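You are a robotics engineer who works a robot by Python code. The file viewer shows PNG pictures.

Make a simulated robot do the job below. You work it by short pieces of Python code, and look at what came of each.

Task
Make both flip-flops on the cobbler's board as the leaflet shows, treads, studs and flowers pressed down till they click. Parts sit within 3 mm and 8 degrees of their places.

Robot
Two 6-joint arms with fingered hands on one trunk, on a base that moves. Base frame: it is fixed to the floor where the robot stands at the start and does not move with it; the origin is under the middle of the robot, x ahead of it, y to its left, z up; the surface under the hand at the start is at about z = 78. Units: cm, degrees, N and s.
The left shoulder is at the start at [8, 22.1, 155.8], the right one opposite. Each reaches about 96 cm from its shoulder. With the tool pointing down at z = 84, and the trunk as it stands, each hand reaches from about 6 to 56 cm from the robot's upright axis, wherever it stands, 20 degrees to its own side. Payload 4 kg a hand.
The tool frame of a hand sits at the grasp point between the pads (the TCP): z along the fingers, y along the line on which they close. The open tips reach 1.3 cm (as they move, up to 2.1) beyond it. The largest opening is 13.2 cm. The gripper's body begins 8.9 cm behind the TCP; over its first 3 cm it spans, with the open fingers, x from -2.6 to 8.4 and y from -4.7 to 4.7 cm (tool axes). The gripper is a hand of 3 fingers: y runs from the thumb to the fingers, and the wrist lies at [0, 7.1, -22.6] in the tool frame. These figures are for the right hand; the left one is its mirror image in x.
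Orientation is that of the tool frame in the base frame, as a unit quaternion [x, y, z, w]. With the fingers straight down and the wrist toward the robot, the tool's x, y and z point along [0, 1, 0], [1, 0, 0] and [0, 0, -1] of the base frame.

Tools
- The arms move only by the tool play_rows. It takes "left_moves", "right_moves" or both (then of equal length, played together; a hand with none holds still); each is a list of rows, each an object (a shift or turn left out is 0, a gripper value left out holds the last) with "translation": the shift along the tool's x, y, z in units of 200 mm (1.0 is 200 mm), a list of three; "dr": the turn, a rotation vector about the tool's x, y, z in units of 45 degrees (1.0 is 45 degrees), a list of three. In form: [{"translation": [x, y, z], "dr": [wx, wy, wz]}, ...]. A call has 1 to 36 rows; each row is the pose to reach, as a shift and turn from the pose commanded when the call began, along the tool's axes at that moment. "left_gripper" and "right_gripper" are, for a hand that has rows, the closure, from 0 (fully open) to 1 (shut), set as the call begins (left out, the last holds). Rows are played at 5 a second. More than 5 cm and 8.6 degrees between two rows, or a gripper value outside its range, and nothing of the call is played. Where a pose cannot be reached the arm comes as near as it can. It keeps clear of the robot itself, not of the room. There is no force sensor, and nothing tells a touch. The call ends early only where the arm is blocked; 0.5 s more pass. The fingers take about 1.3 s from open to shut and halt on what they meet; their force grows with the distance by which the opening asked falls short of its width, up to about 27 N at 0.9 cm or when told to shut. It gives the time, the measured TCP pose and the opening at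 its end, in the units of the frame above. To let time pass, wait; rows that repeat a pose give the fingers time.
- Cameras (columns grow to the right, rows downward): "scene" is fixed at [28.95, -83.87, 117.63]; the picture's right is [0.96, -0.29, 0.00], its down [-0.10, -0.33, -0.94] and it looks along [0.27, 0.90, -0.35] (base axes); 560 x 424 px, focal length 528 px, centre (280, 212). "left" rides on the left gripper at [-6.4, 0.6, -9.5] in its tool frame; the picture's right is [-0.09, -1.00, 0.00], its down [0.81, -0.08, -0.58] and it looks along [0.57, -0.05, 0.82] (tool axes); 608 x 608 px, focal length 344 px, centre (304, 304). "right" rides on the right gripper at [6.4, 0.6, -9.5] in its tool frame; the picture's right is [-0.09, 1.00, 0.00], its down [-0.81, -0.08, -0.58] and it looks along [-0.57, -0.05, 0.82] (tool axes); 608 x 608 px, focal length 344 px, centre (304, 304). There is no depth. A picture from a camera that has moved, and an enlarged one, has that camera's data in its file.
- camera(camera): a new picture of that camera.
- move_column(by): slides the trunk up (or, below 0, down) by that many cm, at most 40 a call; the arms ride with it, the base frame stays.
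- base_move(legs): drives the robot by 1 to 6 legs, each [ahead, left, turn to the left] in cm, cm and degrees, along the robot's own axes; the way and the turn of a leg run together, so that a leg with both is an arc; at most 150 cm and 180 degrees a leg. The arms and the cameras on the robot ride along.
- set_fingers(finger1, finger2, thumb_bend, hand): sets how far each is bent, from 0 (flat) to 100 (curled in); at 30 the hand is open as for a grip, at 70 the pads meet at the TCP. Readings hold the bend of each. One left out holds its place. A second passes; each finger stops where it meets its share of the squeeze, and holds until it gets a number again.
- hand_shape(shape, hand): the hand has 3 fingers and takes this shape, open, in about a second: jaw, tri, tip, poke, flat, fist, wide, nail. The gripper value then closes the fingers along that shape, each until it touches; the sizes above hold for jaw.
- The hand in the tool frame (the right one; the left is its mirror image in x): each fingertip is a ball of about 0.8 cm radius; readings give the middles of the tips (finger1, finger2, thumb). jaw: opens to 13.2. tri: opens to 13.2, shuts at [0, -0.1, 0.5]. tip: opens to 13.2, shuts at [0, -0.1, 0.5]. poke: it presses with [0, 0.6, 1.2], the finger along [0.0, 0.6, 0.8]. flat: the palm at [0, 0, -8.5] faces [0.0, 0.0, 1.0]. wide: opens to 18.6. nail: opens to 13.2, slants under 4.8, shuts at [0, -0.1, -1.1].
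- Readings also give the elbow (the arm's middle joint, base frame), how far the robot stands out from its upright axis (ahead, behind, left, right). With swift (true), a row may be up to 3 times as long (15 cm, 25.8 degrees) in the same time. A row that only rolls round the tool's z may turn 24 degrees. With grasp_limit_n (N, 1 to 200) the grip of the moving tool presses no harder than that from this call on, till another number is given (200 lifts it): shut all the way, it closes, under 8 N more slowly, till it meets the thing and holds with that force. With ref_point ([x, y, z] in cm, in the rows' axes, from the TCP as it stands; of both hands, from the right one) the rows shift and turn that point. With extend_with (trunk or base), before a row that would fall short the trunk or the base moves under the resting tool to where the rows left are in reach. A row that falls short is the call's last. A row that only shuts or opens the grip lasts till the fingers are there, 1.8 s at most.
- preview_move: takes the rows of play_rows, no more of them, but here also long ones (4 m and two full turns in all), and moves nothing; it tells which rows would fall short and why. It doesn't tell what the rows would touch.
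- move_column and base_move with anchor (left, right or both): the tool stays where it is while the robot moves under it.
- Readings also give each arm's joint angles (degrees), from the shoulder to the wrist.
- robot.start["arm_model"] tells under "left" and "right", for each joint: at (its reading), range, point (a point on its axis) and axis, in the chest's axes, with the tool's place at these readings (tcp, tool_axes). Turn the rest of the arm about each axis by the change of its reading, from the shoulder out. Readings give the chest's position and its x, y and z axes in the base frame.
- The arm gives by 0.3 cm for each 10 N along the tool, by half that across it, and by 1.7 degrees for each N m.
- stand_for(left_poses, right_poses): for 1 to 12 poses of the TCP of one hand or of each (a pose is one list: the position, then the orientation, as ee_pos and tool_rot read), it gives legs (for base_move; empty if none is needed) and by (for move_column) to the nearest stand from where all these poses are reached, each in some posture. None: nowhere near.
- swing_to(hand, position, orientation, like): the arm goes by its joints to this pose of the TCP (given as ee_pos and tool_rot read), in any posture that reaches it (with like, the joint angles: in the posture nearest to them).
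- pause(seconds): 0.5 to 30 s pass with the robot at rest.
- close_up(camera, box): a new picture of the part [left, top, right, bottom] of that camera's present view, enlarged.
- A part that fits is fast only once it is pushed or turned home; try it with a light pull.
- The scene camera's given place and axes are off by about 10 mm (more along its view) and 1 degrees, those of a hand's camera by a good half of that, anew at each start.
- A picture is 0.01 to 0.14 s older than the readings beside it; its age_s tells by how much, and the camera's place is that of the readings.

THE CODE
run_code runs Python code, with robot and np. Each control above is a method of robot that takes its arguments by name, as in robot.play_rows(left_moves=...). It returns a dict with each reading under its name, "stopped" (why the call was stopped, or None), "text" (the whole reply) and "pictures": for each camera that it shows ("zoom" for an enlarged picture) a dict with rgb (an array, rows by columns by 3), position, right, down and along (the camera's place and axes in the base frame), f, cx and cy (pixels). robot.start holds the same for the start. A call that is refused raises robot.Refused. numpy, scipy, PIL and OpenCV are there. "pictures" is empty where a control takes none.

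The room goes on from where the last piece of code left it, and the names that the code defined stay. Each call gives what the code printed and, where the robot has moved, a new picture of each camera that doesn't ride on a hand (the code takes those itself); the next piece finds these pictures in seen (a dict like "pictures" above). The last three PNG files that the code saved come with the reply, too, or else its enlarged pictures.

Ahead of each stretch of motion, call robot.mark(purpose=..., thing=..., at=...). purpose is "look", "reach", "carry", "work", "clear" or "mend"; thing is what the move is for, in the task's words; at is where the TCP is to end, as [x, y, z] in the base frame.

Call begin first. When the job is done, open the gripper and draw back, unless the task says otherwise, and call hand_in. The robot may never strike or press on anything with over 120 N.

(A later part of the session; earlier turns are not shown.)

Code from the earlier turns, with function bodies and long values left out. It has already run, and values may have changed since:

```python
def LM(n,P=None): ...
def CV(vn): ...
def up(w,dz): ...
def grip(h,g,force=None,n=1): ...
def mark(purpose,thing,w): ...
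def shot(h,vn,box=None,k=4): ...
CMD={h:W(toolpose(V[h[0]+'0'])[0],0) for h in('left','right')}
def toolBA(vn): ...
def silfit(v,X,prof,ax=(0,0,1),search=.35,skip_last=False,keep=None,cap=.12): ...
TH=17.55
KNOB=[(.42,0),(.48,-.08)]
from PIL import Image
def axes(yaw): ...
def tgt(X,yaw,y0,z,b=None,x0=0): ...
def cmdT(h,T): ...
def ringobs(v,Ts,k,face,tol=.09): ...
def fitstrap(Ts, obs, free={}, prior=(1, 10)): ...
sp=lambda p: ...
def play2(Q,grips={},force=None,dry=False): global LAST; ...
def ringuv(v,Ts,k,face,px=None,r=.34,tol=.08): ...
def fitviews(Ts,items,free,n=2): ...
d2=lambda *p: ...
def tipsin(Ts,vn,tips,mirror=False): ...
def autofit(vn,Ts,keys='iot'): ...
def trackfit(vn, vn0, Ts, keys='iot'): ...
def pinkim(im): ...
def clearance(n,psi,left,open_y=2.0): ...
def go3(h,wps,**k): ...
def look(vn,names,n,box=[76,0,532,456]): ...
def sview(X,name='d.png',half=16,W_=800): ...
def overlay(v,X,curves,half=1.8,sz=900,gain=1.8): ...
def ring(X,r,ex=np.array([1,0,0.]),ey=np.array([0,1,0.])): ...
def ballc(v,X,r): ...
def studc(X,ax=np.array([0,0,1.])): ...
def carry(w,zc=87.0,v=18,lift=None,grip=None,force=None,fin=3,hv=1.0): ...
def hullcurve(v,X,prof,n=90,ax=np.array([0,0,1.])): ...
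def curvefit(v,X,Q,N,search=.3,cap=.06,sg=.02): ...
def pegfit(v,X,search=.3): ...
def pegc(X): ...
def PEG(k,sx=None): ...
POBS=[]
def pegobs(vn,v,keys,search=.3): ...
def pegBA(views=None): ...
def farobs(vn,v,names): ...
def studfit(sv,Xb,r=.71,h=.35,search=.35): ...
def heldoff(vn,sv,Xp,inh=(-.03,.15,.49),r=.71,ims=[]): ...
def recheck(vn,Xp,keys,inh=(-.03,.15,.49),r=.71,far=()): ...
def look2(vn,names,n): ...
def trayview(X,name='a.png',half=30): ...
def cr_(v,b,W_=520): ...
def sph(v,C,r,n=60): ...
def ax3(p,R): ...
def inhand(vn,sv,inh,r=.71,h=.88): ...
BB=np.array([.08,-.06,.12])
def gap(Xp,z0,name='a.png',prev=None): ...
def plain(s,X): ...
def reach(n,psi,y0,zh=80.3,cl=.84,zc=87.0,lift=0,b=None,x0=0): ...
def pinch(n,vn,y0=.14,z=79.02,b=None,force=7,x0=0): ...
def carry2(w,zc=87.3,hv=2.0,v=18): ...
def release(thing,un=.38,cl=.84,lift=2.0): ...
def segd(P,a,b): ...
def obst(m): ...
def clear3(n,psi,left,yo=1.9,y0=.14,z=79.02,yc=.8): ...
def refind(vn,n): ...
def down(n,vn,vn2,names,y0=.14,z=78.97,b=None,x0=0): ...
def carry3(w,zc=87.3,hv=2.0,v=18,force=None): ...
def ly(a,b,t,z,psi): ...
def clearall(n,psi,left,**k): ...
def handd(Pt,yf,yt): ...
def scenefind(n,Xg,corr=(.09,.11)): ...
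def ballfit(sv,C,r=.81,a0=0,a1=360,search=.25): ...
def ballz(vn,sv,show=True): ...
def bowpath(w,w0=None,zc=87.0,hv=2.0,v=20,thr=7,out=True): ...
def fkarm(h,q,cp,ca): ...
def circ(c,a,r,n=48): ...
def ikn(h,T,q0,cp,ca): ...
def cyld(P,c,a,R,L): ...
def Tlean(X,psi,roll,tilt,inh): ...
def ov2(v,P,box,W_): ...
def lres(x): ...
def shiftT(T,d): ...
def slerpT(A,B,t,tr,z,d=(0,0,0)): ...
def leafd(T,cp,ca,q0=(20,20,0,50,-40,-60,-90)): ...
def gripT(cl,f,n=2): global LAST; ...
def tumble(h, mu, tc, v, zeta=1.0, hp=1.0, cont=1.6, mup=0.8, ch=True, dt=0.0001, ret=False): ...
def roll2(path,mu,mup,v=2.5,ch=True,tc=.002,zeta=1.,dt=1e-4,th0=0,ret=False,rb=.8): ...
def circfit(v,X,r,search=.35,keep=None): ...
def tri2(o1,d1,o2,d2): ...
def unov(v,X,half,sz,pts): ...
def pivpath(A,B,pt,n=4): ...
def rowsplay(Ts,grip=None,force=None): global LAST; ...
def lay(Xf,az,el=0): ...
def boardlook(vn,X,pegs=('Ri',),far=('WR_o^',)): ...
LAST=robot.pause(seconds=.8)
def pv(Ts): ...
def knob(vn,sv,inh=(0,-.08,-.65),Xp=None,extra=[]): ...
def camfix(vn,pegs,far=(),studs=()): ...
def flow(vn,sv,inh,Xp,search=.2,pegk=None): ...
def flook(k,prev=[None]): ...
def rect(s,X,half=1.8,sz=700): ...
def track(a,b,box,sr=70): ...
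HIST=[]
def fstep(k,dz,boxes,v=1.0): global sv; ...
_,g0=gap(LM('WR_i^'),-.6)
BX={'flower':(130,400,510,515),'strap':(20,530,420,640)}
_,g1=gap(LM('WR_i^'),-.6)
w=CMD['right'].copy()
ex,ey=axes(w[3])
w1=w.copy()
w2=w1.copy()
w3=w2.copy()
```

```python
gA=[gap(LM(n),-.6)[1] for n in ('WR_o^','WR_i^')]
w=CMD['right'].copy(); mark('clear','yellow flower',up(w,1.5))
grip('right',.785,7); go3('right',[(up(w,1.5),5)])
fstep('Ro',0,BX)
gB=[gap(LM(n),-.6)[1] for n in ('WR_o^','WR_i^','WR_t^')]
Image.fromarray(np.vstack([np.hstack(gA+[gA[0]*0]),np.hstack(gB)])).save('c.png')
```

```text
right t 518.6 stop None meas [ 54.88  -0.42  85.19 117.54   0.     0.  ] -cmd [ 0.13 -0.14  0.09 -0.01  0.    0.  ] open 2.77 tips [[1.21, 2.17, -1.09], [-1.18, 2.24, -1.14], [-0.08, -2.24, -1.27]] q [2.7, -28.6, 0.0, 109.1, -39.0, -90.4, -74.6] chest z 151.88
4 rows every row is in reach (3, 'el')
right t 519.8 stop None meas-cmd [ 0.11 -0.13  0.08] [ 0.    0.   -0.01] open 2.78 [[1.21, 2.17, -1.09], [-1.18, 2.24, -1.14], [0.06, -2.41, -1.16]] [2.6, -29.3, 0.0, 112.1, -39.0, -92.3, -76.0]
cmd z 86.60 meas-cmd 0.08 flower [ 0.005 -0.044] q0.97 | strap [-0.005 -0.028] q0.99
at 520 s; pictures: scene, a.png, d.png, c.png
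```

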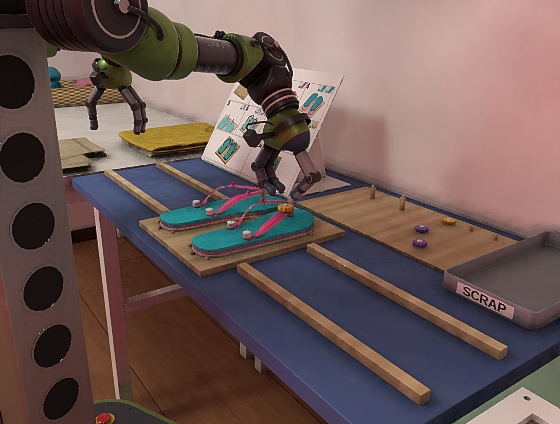

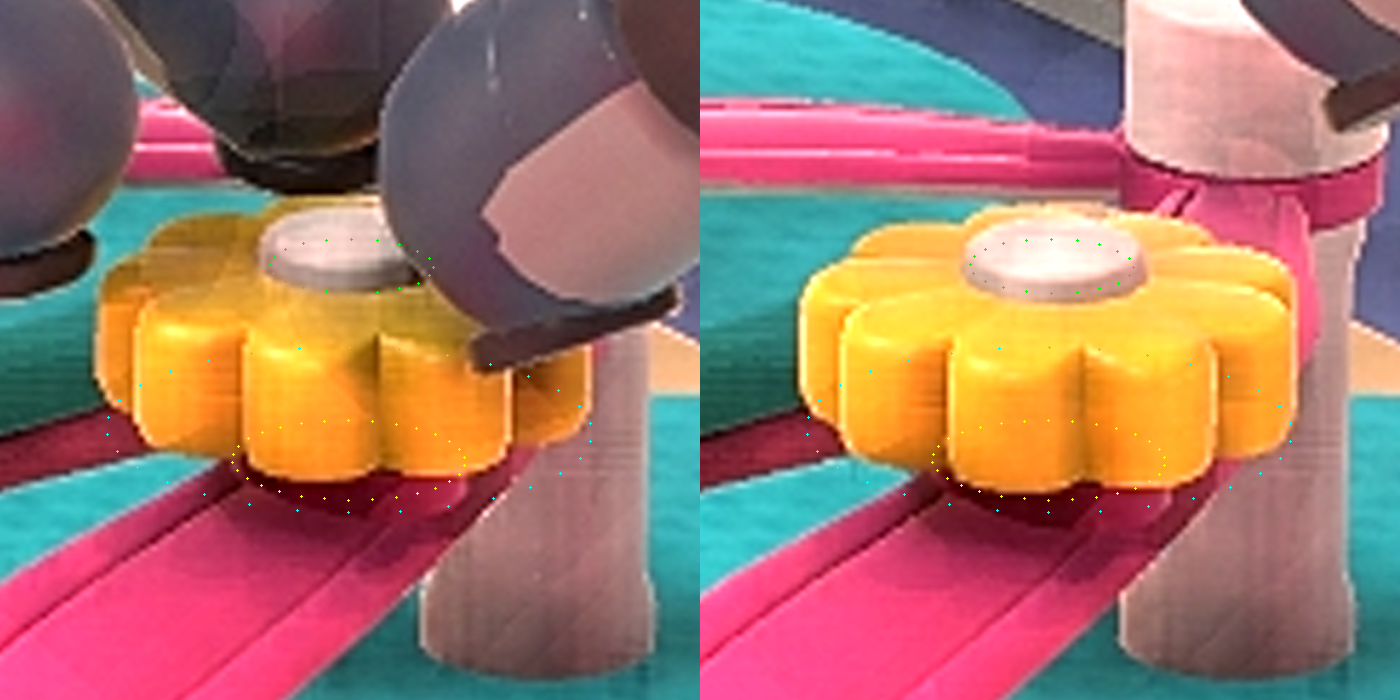

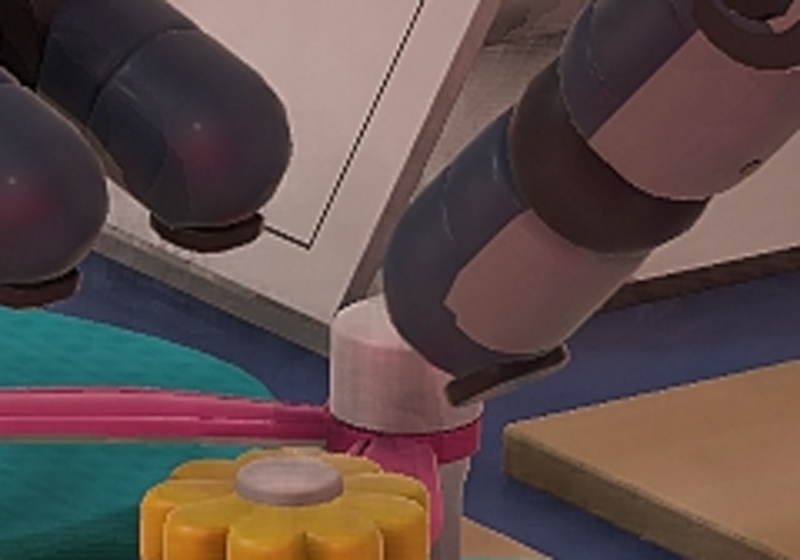

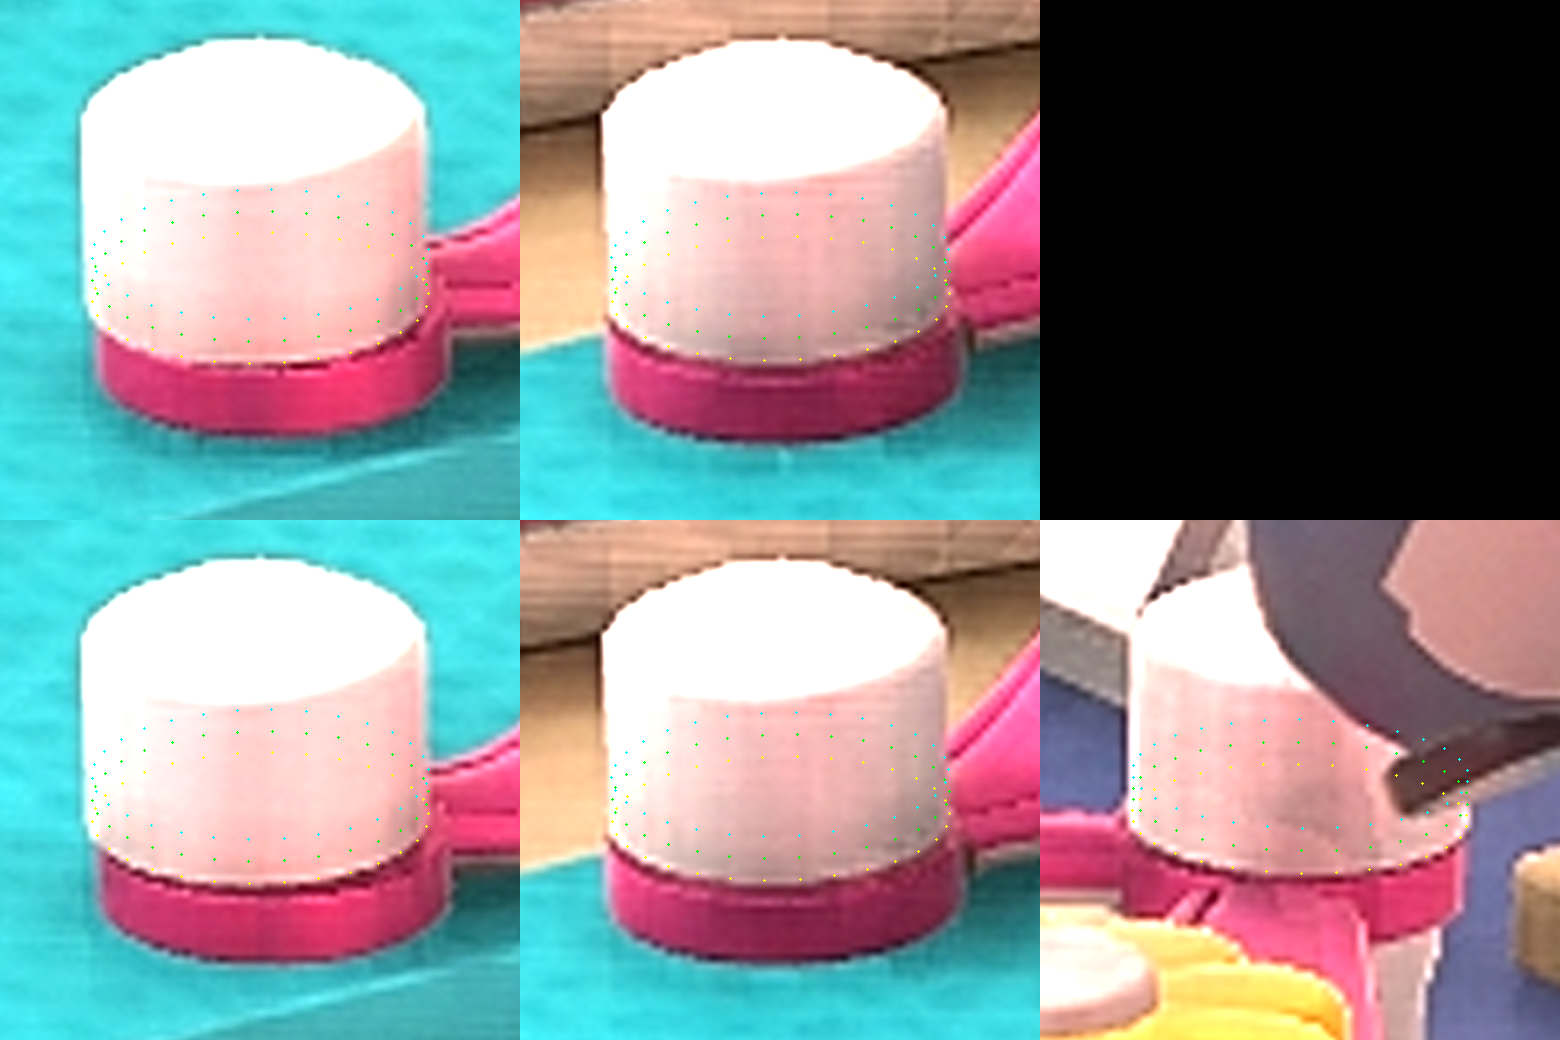

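```python
BT=np.array([.21,.02,.05])
w=tgt(LM('fp1'),TH+110,-.03,78.94,b=BT)
mark('reach','purple flower',w)
wps=bowpath(w,out=False,thr=2)
go3('right',wps,wmax=40)
shot('right','r116',[76,0,532,456]); look2('r116',['fp1','fp2','fy2'],'fp1')
sv=sview(LM('fp1')+[0,0,.3],half=22)
```

```text
bow 2 (2, 'el')
14 rows every row is in reach (2, 'el')
right t 523.1 stop None meas-cmd [ 0.1   0.1  -0.06] [ 0.18 -0.18 -0.1 ] open 2.78 [[1.21, 2.17, -1.09], [-1.18, 2.24, -1.14], [0.06, -2.41, -1.16]] [39.1, -0.9, 0.0, 75.4, -39.6, -56.4, -106.7]
r116 cam-derived pose - cmd [ 0.16  0.1  -0.06 -0.1  -0.15  0.05]
fp1 [-0.07  0.04 -0.03] q 0.525; fp2 [-0.07  0.05 -0.03] q 0.477; fy2 [-0.05  0.06 -0.01] q 0.305; 
bias [ 0.23  0.07 -0.04 -0.14 -0.05 -0.02] TCP z 78.85 fp1 in tool [ 0.05 -0.05 -0.87]
at 523 s; pictures: scene, a.png, d.png
```

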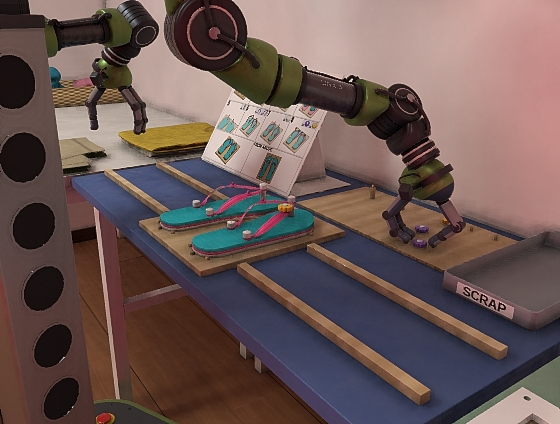

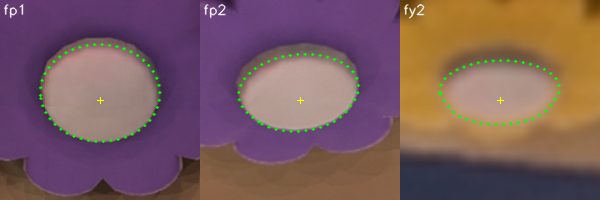

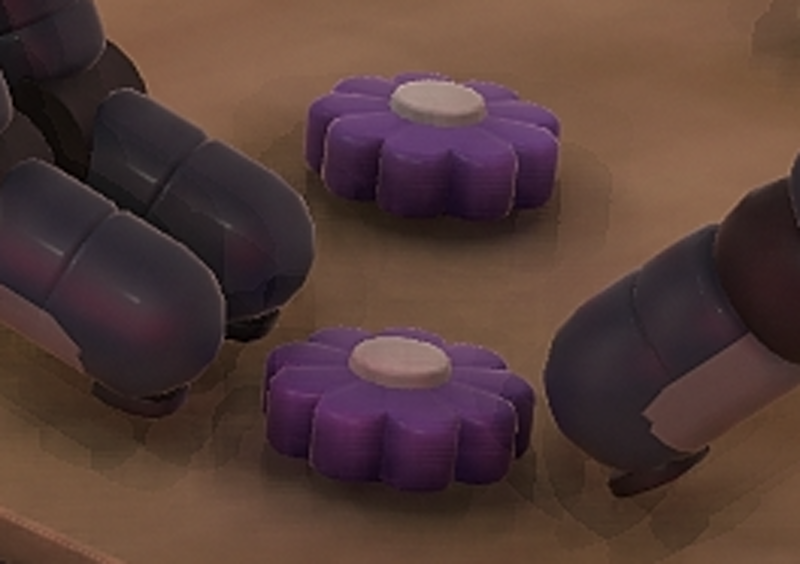

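```python
grip('right',1.0,6,2)
t=np.array(LAST['right_fingertips']) if LAST is not None else None
wRi=tgt(PEG('Ri'),TH+110,-.08,84.88+.4+.3,b=BB)
mark('carry','purple flower',wRi)
w=CMD['right'].copy()
go3('right',[(up(w,.35),.9),(up(w,1.9),3)])
shot('right','r117',[76,0,532,456]); 
sv=sview(LM('fp1')+[0,0,1.8],half=22)
look2('r117',['fp2','fy2'],'fp1')
Xk,ik=knob('r117',sv,(0,-.08,-.78))
```

```text
right t 524.4 stop None meas [ 76.91  -9.37  78.88 127.34  -0.15  -0.07] -cmd [ 0.1   0.1  -0.01 -0.21 -0.15 -0.07] open 1.4 tips [[1.19, 1.58, -1.13], [-1.24, 1.41, -1.14], [0.01, -1.5, -1.33]] q [39.1, -0.9, 0.0, 75.5, -39.6, -56.5, -106.7] chest z 151.82
8 rows every row is in reach (41, 'el')
right t 526.6 stop None meas-cmd [ 0.19 -0.05  0.02] [ 0.15 -0.07 -0.21] open 1.34 [[1.19, 1.58, -1.13], [-1.24, 1.41, -1.14], [0.01, -1.5, -1.33]] [39.2, -1.9, 0.0, 79.9, -38.2, -59.0, -109.3]
r117 cam-derived pose - cmd [ 0.11  0.09  0.03 -0.1  -0.23 -0.02]
fp2 [-0.09  0.15  0.01] q 0.485; fy2 [-0.04  0.15  0.04] q 0.337; 
bias [ 0.27  0.03 -0.06 -0.14 -0.13  0.01] TCP z 80.73 fp1 in tool [0.06 0.   1.01]
knob in tool [ 0.11 -0.1  -0.89] miss 0.02 TCP z 80.73 knob z 81.62
at 527 s; pictures: scene, d.png, a.png
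```

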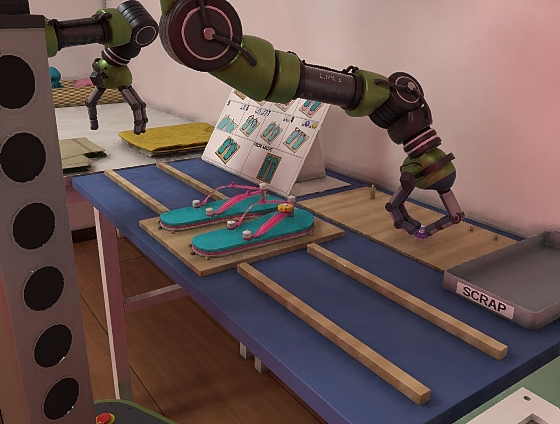

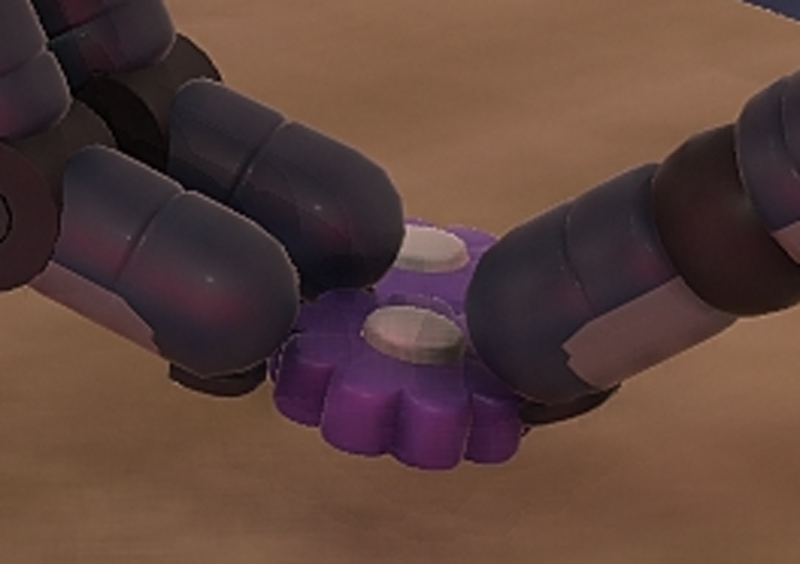

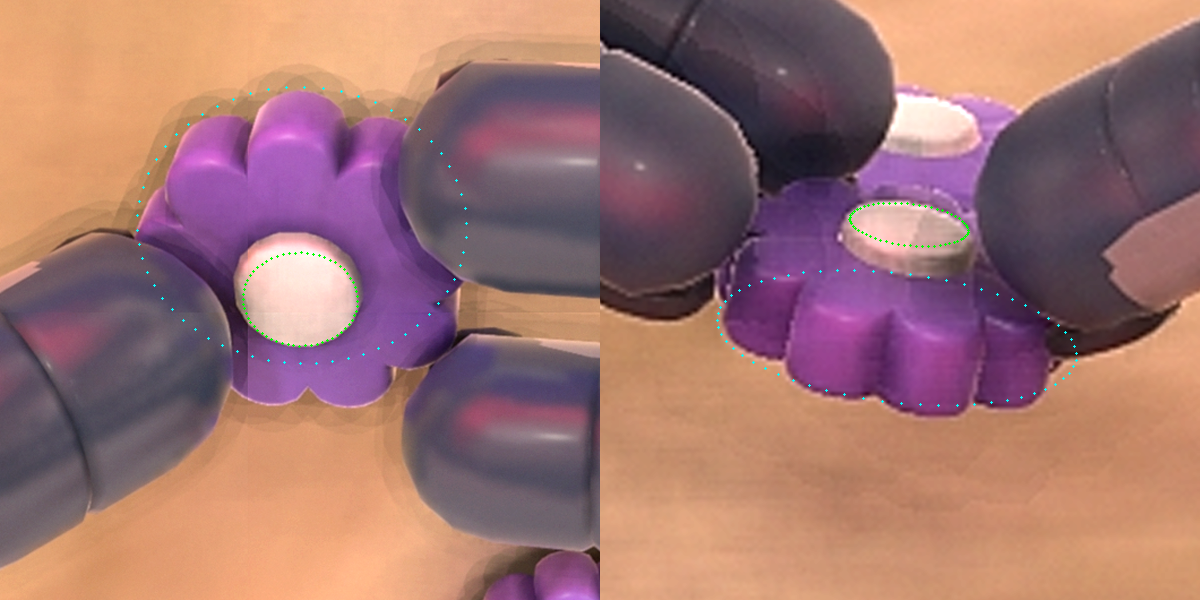

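```python
wRi=tgt(PEG('Ri'),TH+110,-.05,84.88+.35+.25,b=np.array([.11,-.05,.06]),x0=.04)
mark('carry','purple flower',wRi)
go3('right',bowpath(wRi,thr=5),wmax=40)
shot('right','r118'); hv=CV('r118')
sv=sview(PEG('Ri')+[0,0,.5],half=26)
Image.fromarray(hv['rgb']).resize((1000,1000)).save('b.png')
```

```text
bow 0 (5, 'el')
16 rows every row is in reach (5, 'el')
right t 530.3 stop None meas-cmd [-0.13 -0.13  0.13] [ 0.15 -0.07 -0.21] open 1.34 [[1.19, 1.58, -1.13], [-1.24, 1.41, -1.14], [0.01, -1.5, -1.33]] [-15.8, -26.0, 0.0, 108.3, -37.3, -97.0, -68.7]
r118 cam-derived pose - cmd [ 0.05  0.02  0.08 -0.18 -0.26  0.01]
at 530 s; pictures: scene, d.png, b.png
```

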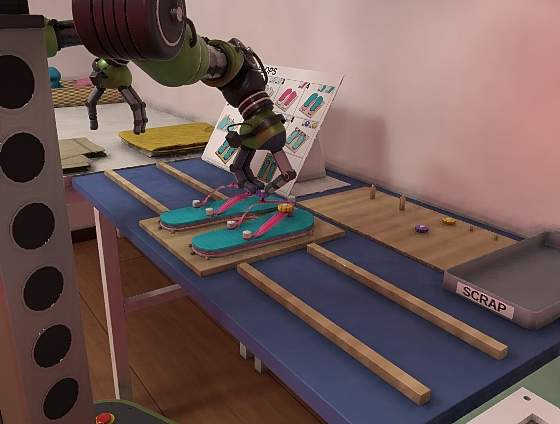

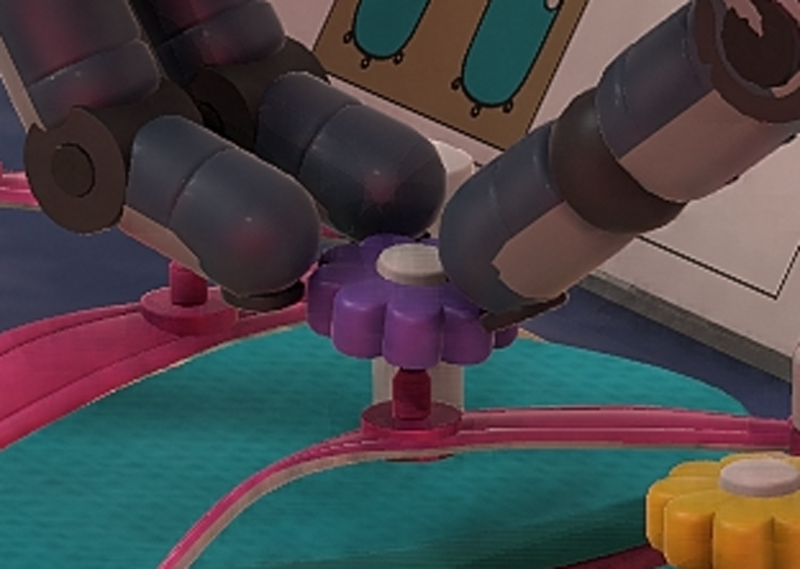

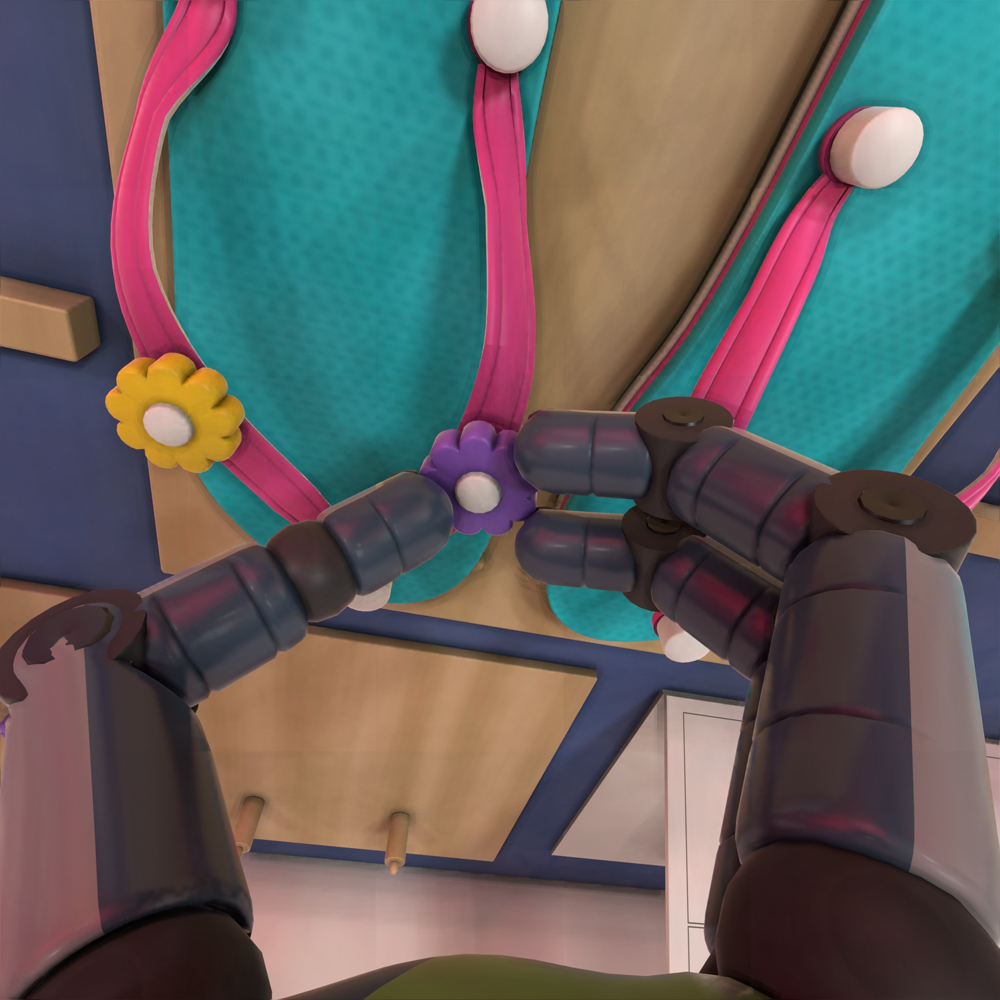

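```python
def camfix2(vn,pegs=(),far=(),studs=(),knobs=()):
    hv=CV(vn)
    for k in knobs:
        X=PEG(k)+[0,0,.55]; a=silfit(hv,X,KNOB); POBS.append((vn,hv,X.copy(),a['uv'],.04)); print('knob',k,(a['X']-X).round(2),end='; ')
    camfix(vn,pegs,far,studs)
camfix2('r118',studs=('WR_i^','WL_i^'),knobs=('Ro',))
Xk,ik2=flow('r118',sv,ik,PEG('Ri'),search=.12)
Image.fromarray(overlay(sv,PEG('Ri')+[0,0,.2],[(ring(PEG('Ri')+[0,0,-.6],.6)[::2],(255,255,0)),(ring(PEG('Ri')+[0,0,-.6],.24)[::4],(255,255,0)),(ring(Xk+[0,0,-.86],1.25),(0,255,255))],1.6,1000,1.8)).save('c.png')
```

```text
knob Ro [-0.04  0.17  0.04]; WR_i^ [-0.01  0.06  0.02]; WL_i^ [-0.04  0.03 -0.02]; SX [ 0.   -0.1  -0.02  0.32  0.05 -0.03 -0.02 -0.56] bad []
bias [ 0.08 -0.06  0.13] CAMD [ 0.03 -0.08  0.05]
knob in tool [ 0.03 -0.1  -0.74] miss 0.05 q 0.97 TCP z 85.55 knob z 86.29 knob-peg [ 0.   -0.04  1.4 ] tool axes [ 0.01 -0.03 -1.4 ] | hand only [-0.06 -0.1   1.55]
at 530 s; pictures: a.png, c.png
```

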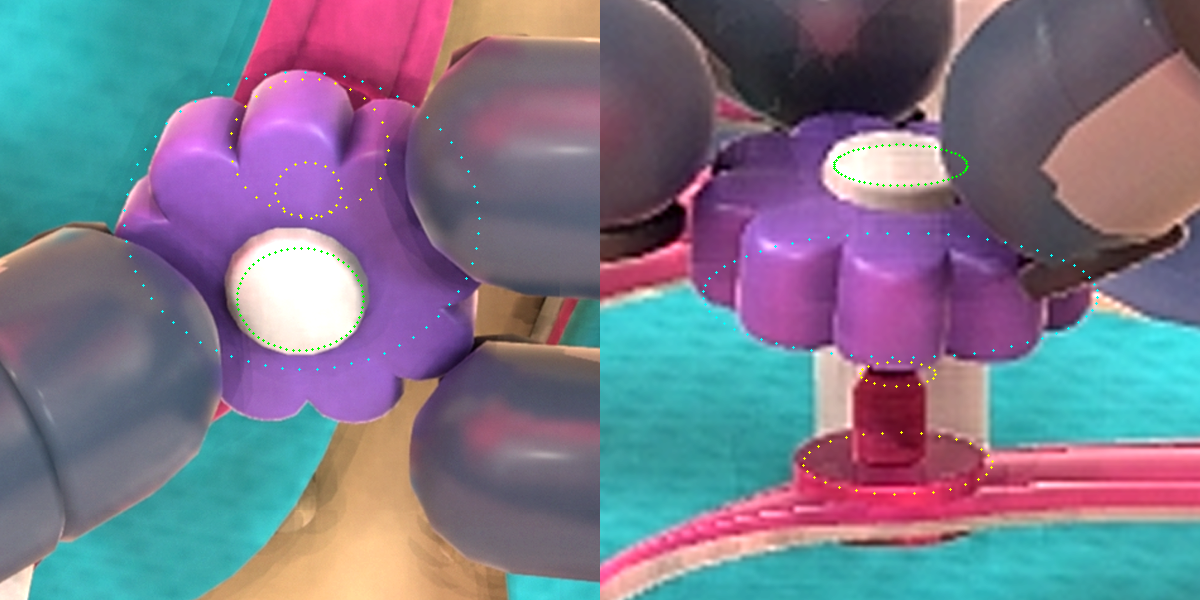

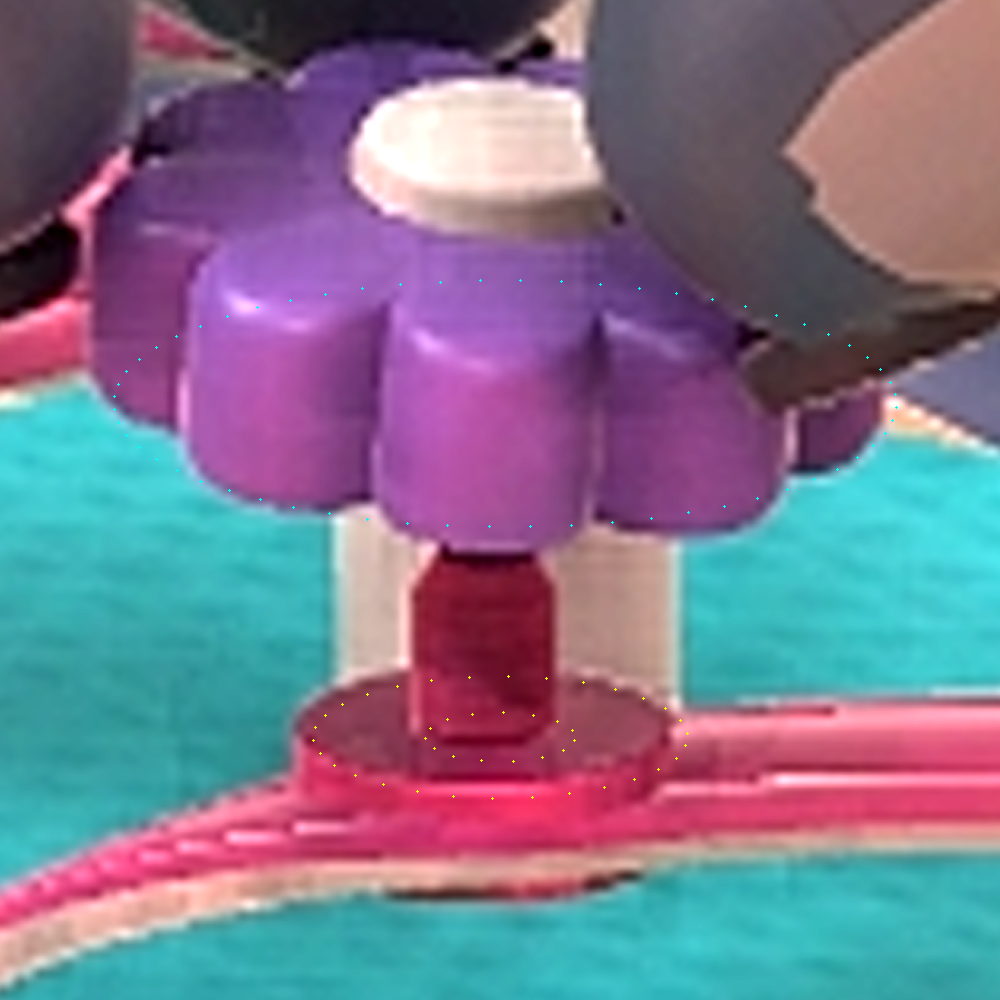

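```python
w=CMD['right'].copy(); w[:3]+=[.0,.04,-.66]
mark('carry','purple flower',w)
go3('right',[(w,1.2)])
sv=flook('Ri'); F0=rect(sv,PEG('Ri'))
```

```text
6 rows every row is in reach (17, 'el')
right t 532.2 stop None meas-cmd [ 0.17 -0.14  0.01] [ 0.15 -0.07 -0.21] open 1.28 [[1.15, 1.67, -1.04], [-1.24, 1.41, -1.14], [-0.01, -1.4, -1.3]] [-15.6, -25.7, 0.0, 106.8, -37.3, -96.0, -68.2]
at 532 s; pictures: scene, d.png, a.png
```

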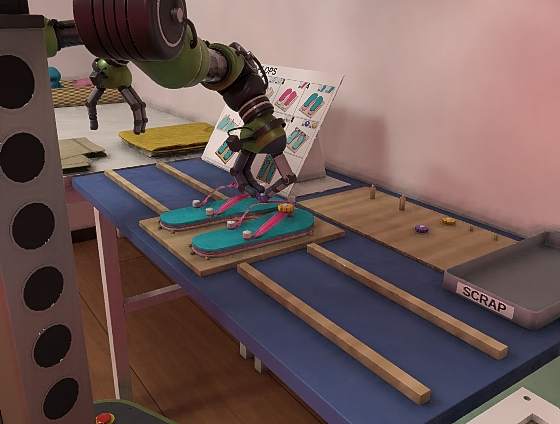

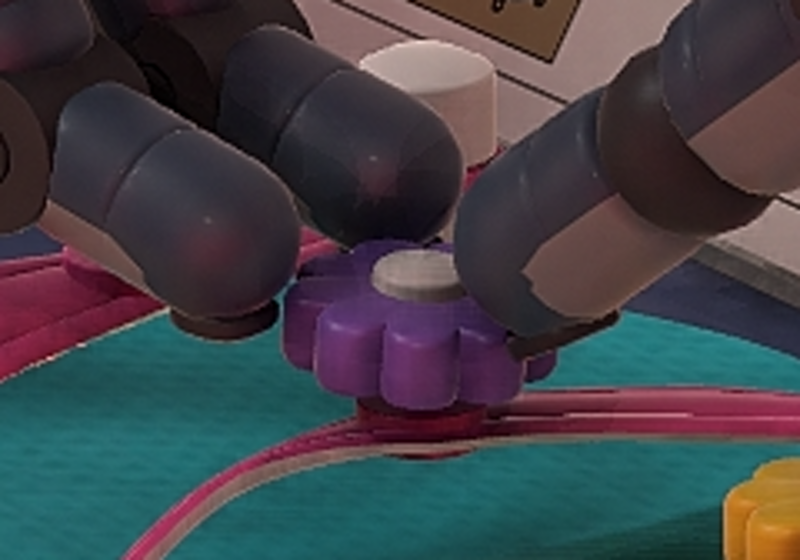

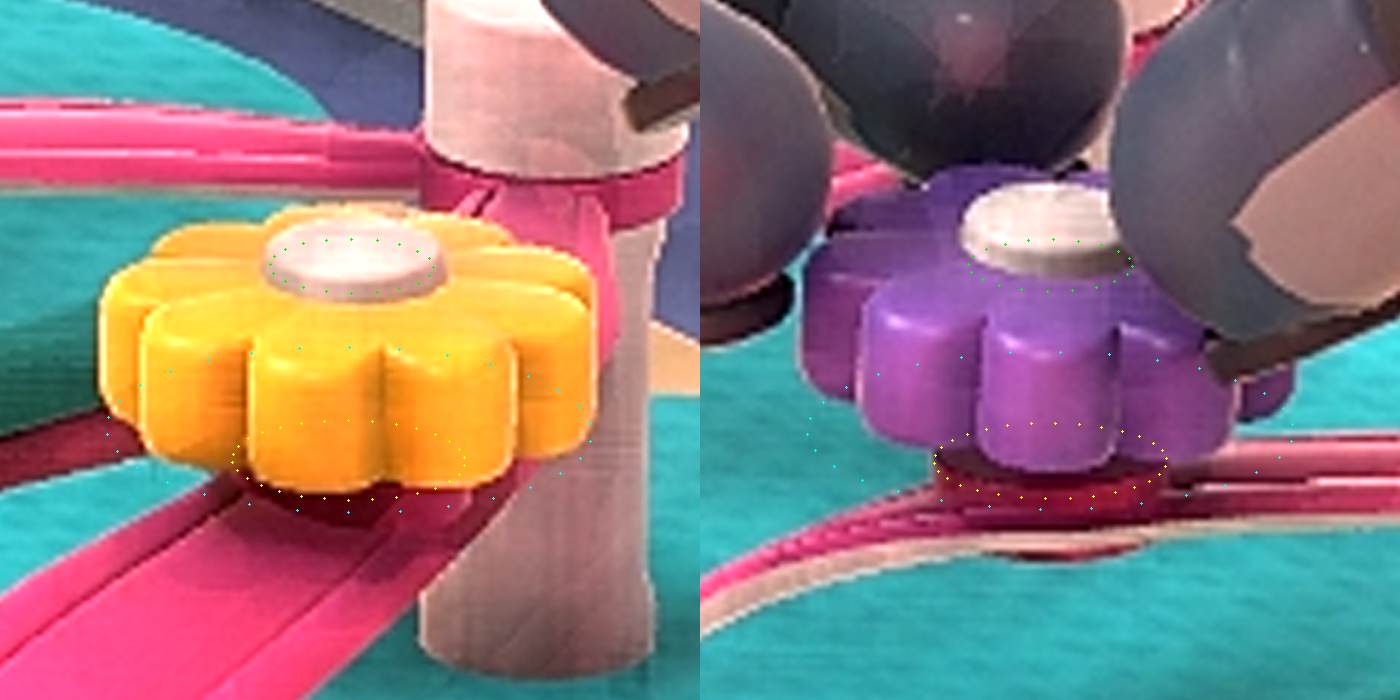

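```python
BX={'flower':(130,290,430,440),'strap':(20,515,330,640)}
mark('work','purple flower',up(CMD['right'].copy(),-.62))
fstep('Ri',-.62,BX)
```

```text
6 rows every row is in reach (17, 'el')
right t 533.6 stop None meas-cmd [ 0.1  -0.1   0.38] [ 0.11 -0.33 -0.1 ] open 1.39 [[1.15, 1.67, -1.04], [-1.24, 1.41, -1.14], [0.0, -1.45, -1.47]] [-15.6, -25.5, 0.0, 106.2, -37.4, -95.6, -67.9]
cmd z 84.14 meas-cmd 0.38 flower [0.01  0.193] q0.94 | strap [-0.036  0.028] q0.96
at 534 s; pictures: scene, d.png, a.png
```

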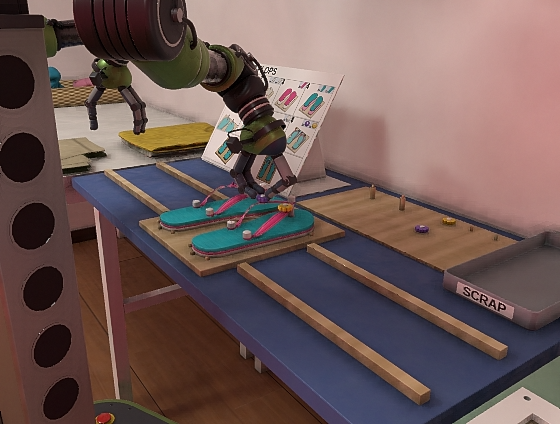

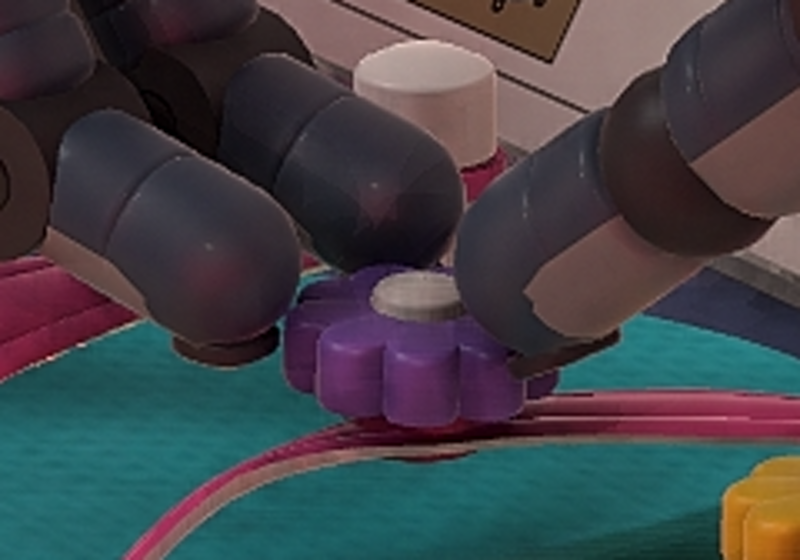

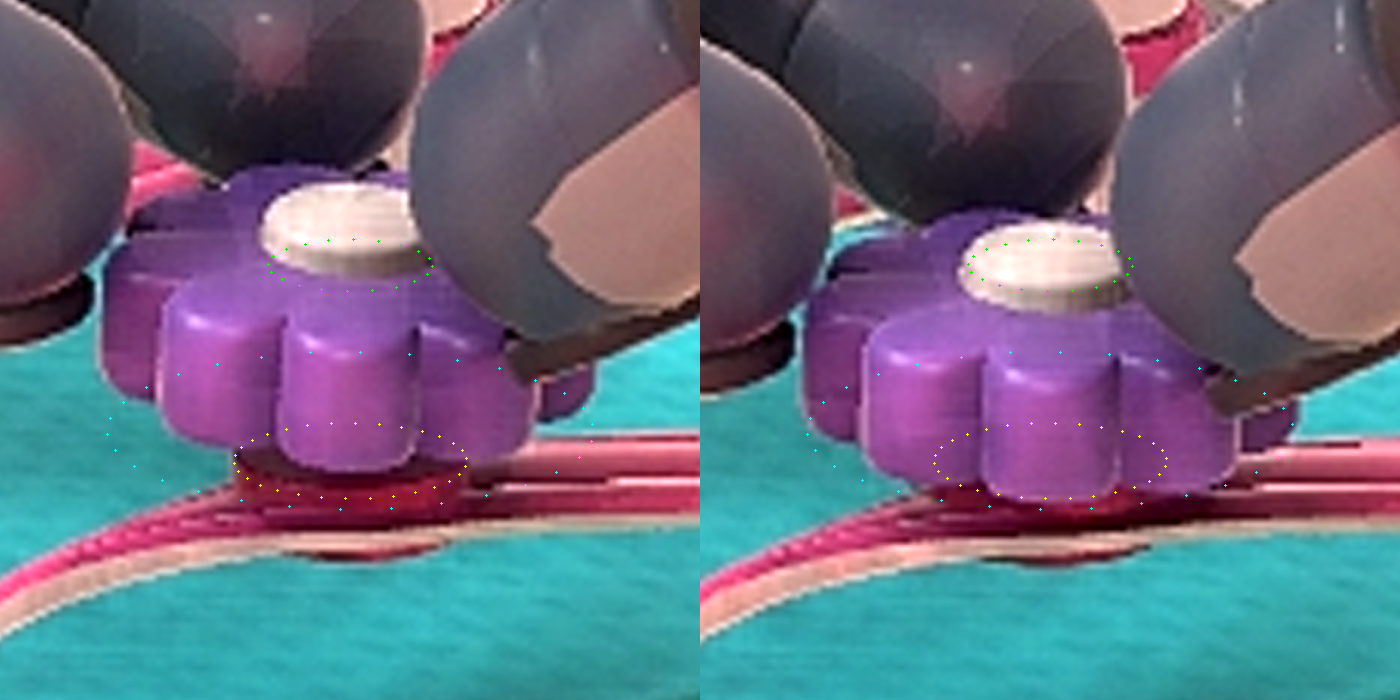

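```python
F0=rect(sv,PEG('Ri')); BX={'flower':(130,330,430,480),'strap':(20,525,480,640)}
fstep('Ri',.74,BX,v=1.2)
```

```text
6 rows every row is in reach (17, 'el')
right t 535.1 stop None meas-cmd [ 0.15 -0.05  0.08] [ 0.22 -0.29 -0.1 ] open 1.25 [[1.15, 1.67, -1.04], [-1.19, 1.43, -0.99], [0.0, -1.43, -1.24]] [-15.8, -25.8, 0.0, 107.2, -37.3, -96.2, -68.2]
cmd z 84.88 meas-cmd 0.08 flower [-0.087 -0.364] q0.95 | strap [-0.026 -0.022] q0.95
at 535 s; pictures: scene, d.png, a.png
```

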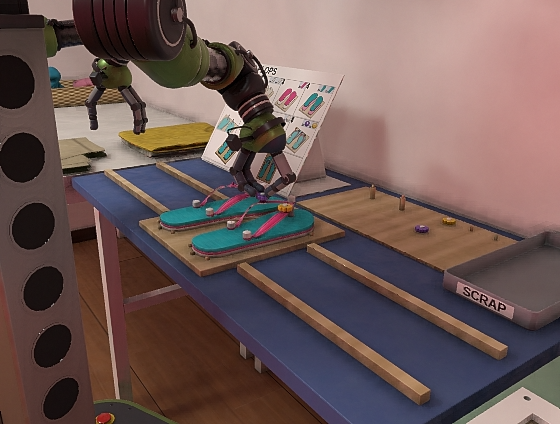

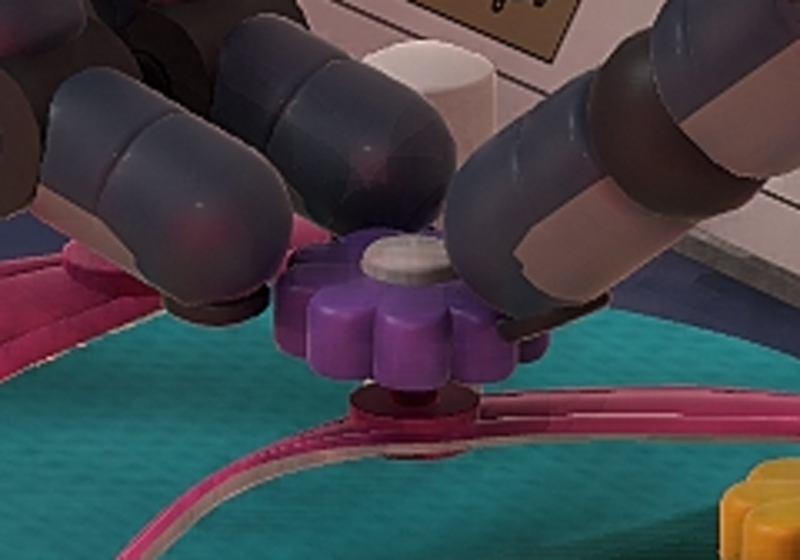

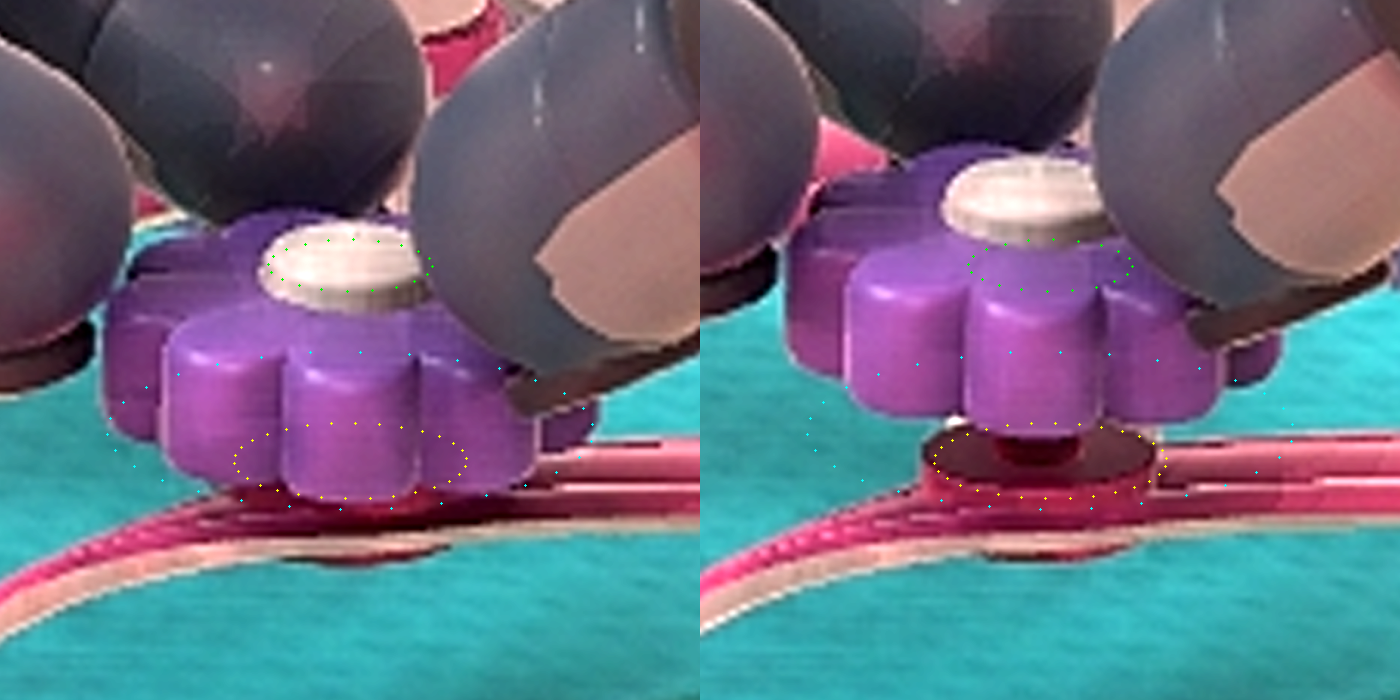

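```python
mark('work','purple flower',up(CMD['right'].copy(),-.9))
fstep('Ri',-.33,BX,v=1.0)
```

```text
5 rows every row is in reach (17, 'el')
right t 536.5 stop None meas-cmd [ 0.13 -0.25  0.12] [ 0.07 -0.22 -0.1 ] open 1.31 [[1.14, 1.46, -1.17], [-1.08, 1.31, -1.18], [0.01, -1.56, -1.35]] [-15.6, -25.7, 0.0, 106.6, -37.3, -95.8, -68.0]
cmd z 84.55 meas-cmd 0.12 flower [0.01  0.061] q0.92 | strap [0.005 0.   ] q0.99
at 537 s; pictures: scene, d.png, a.png
```

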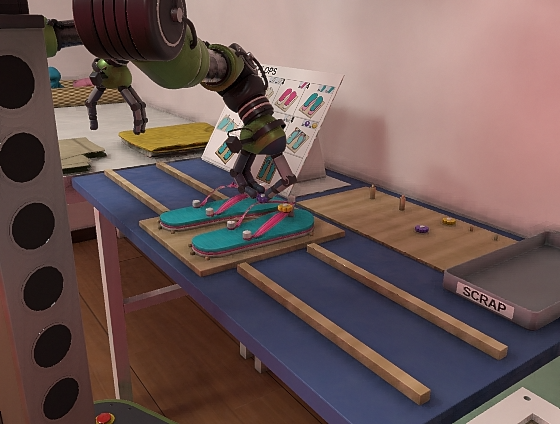

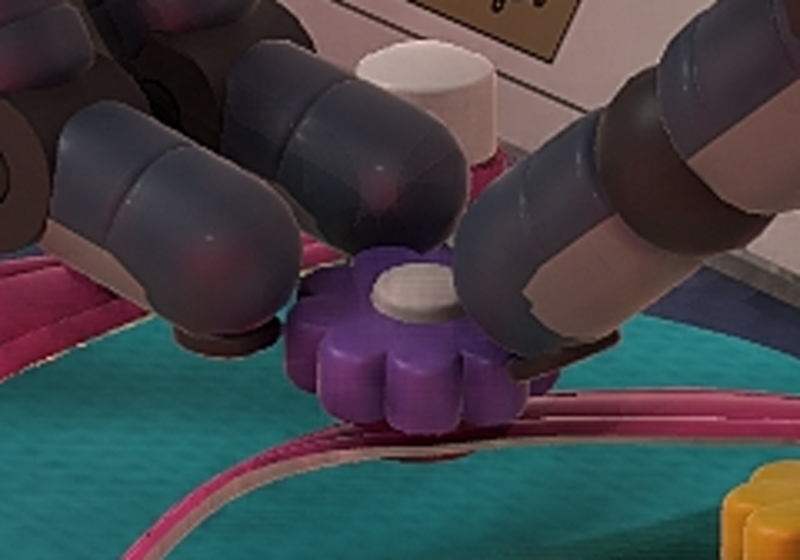

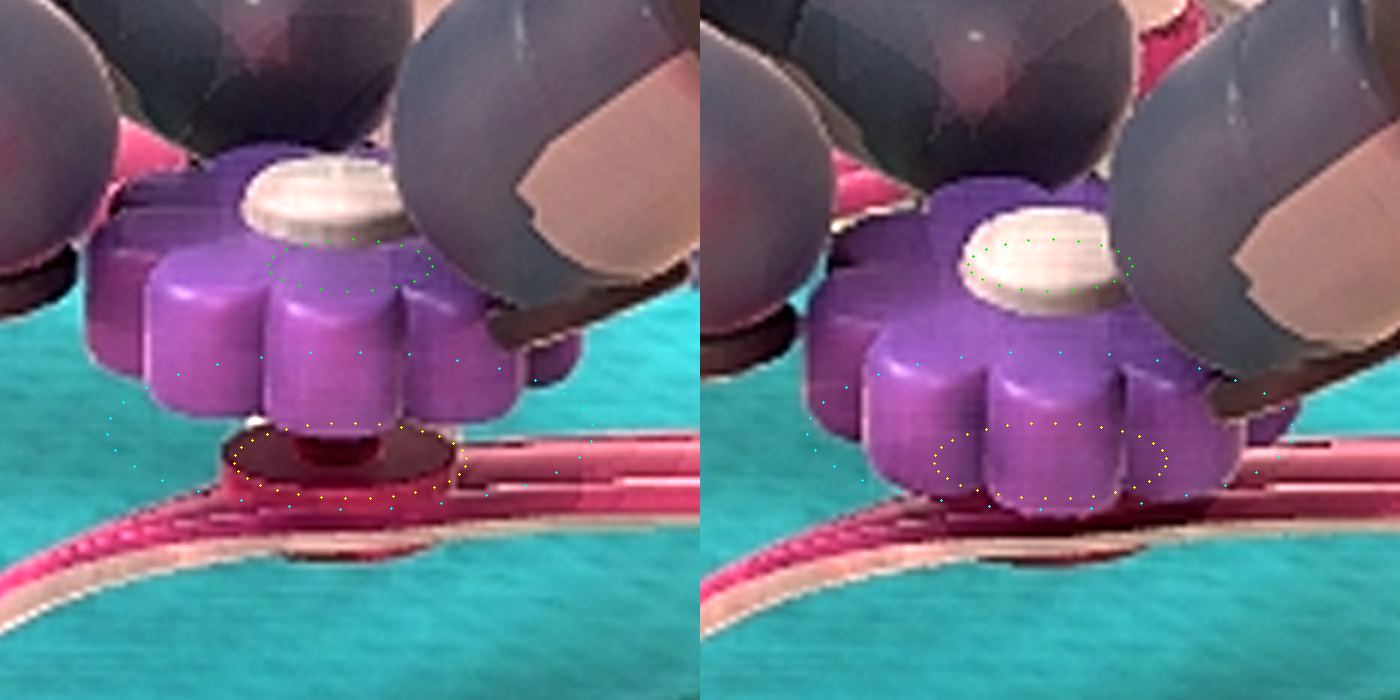

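```python
shot('right','r119'); hv=CV('r119'); h0=CV('r118')
p,R=toolBA('r119'); p0,R0=toolBA('r118')
Image.fromarray(np.hstack([overlay(h0,p0+R0@np.array([0,0,-.4]),[],2.2,700,1.8),overlay(hv,p+R@np.array([0,0,-.4]),[],2.2,700,1.8)])).save('b.png')
Image.fromarray(np.hstack([overlay(s,PEG('Ri'),[],1.6,500,2.4) for _,s in HIST[-3:]])).save('c.png')
```

```text
r119 cam-derived pose - cmd [ 0.34 -0.03  0.07 -0.27 -0.31 -0.02]
at 537 s; pictures: b.png, c.png
```

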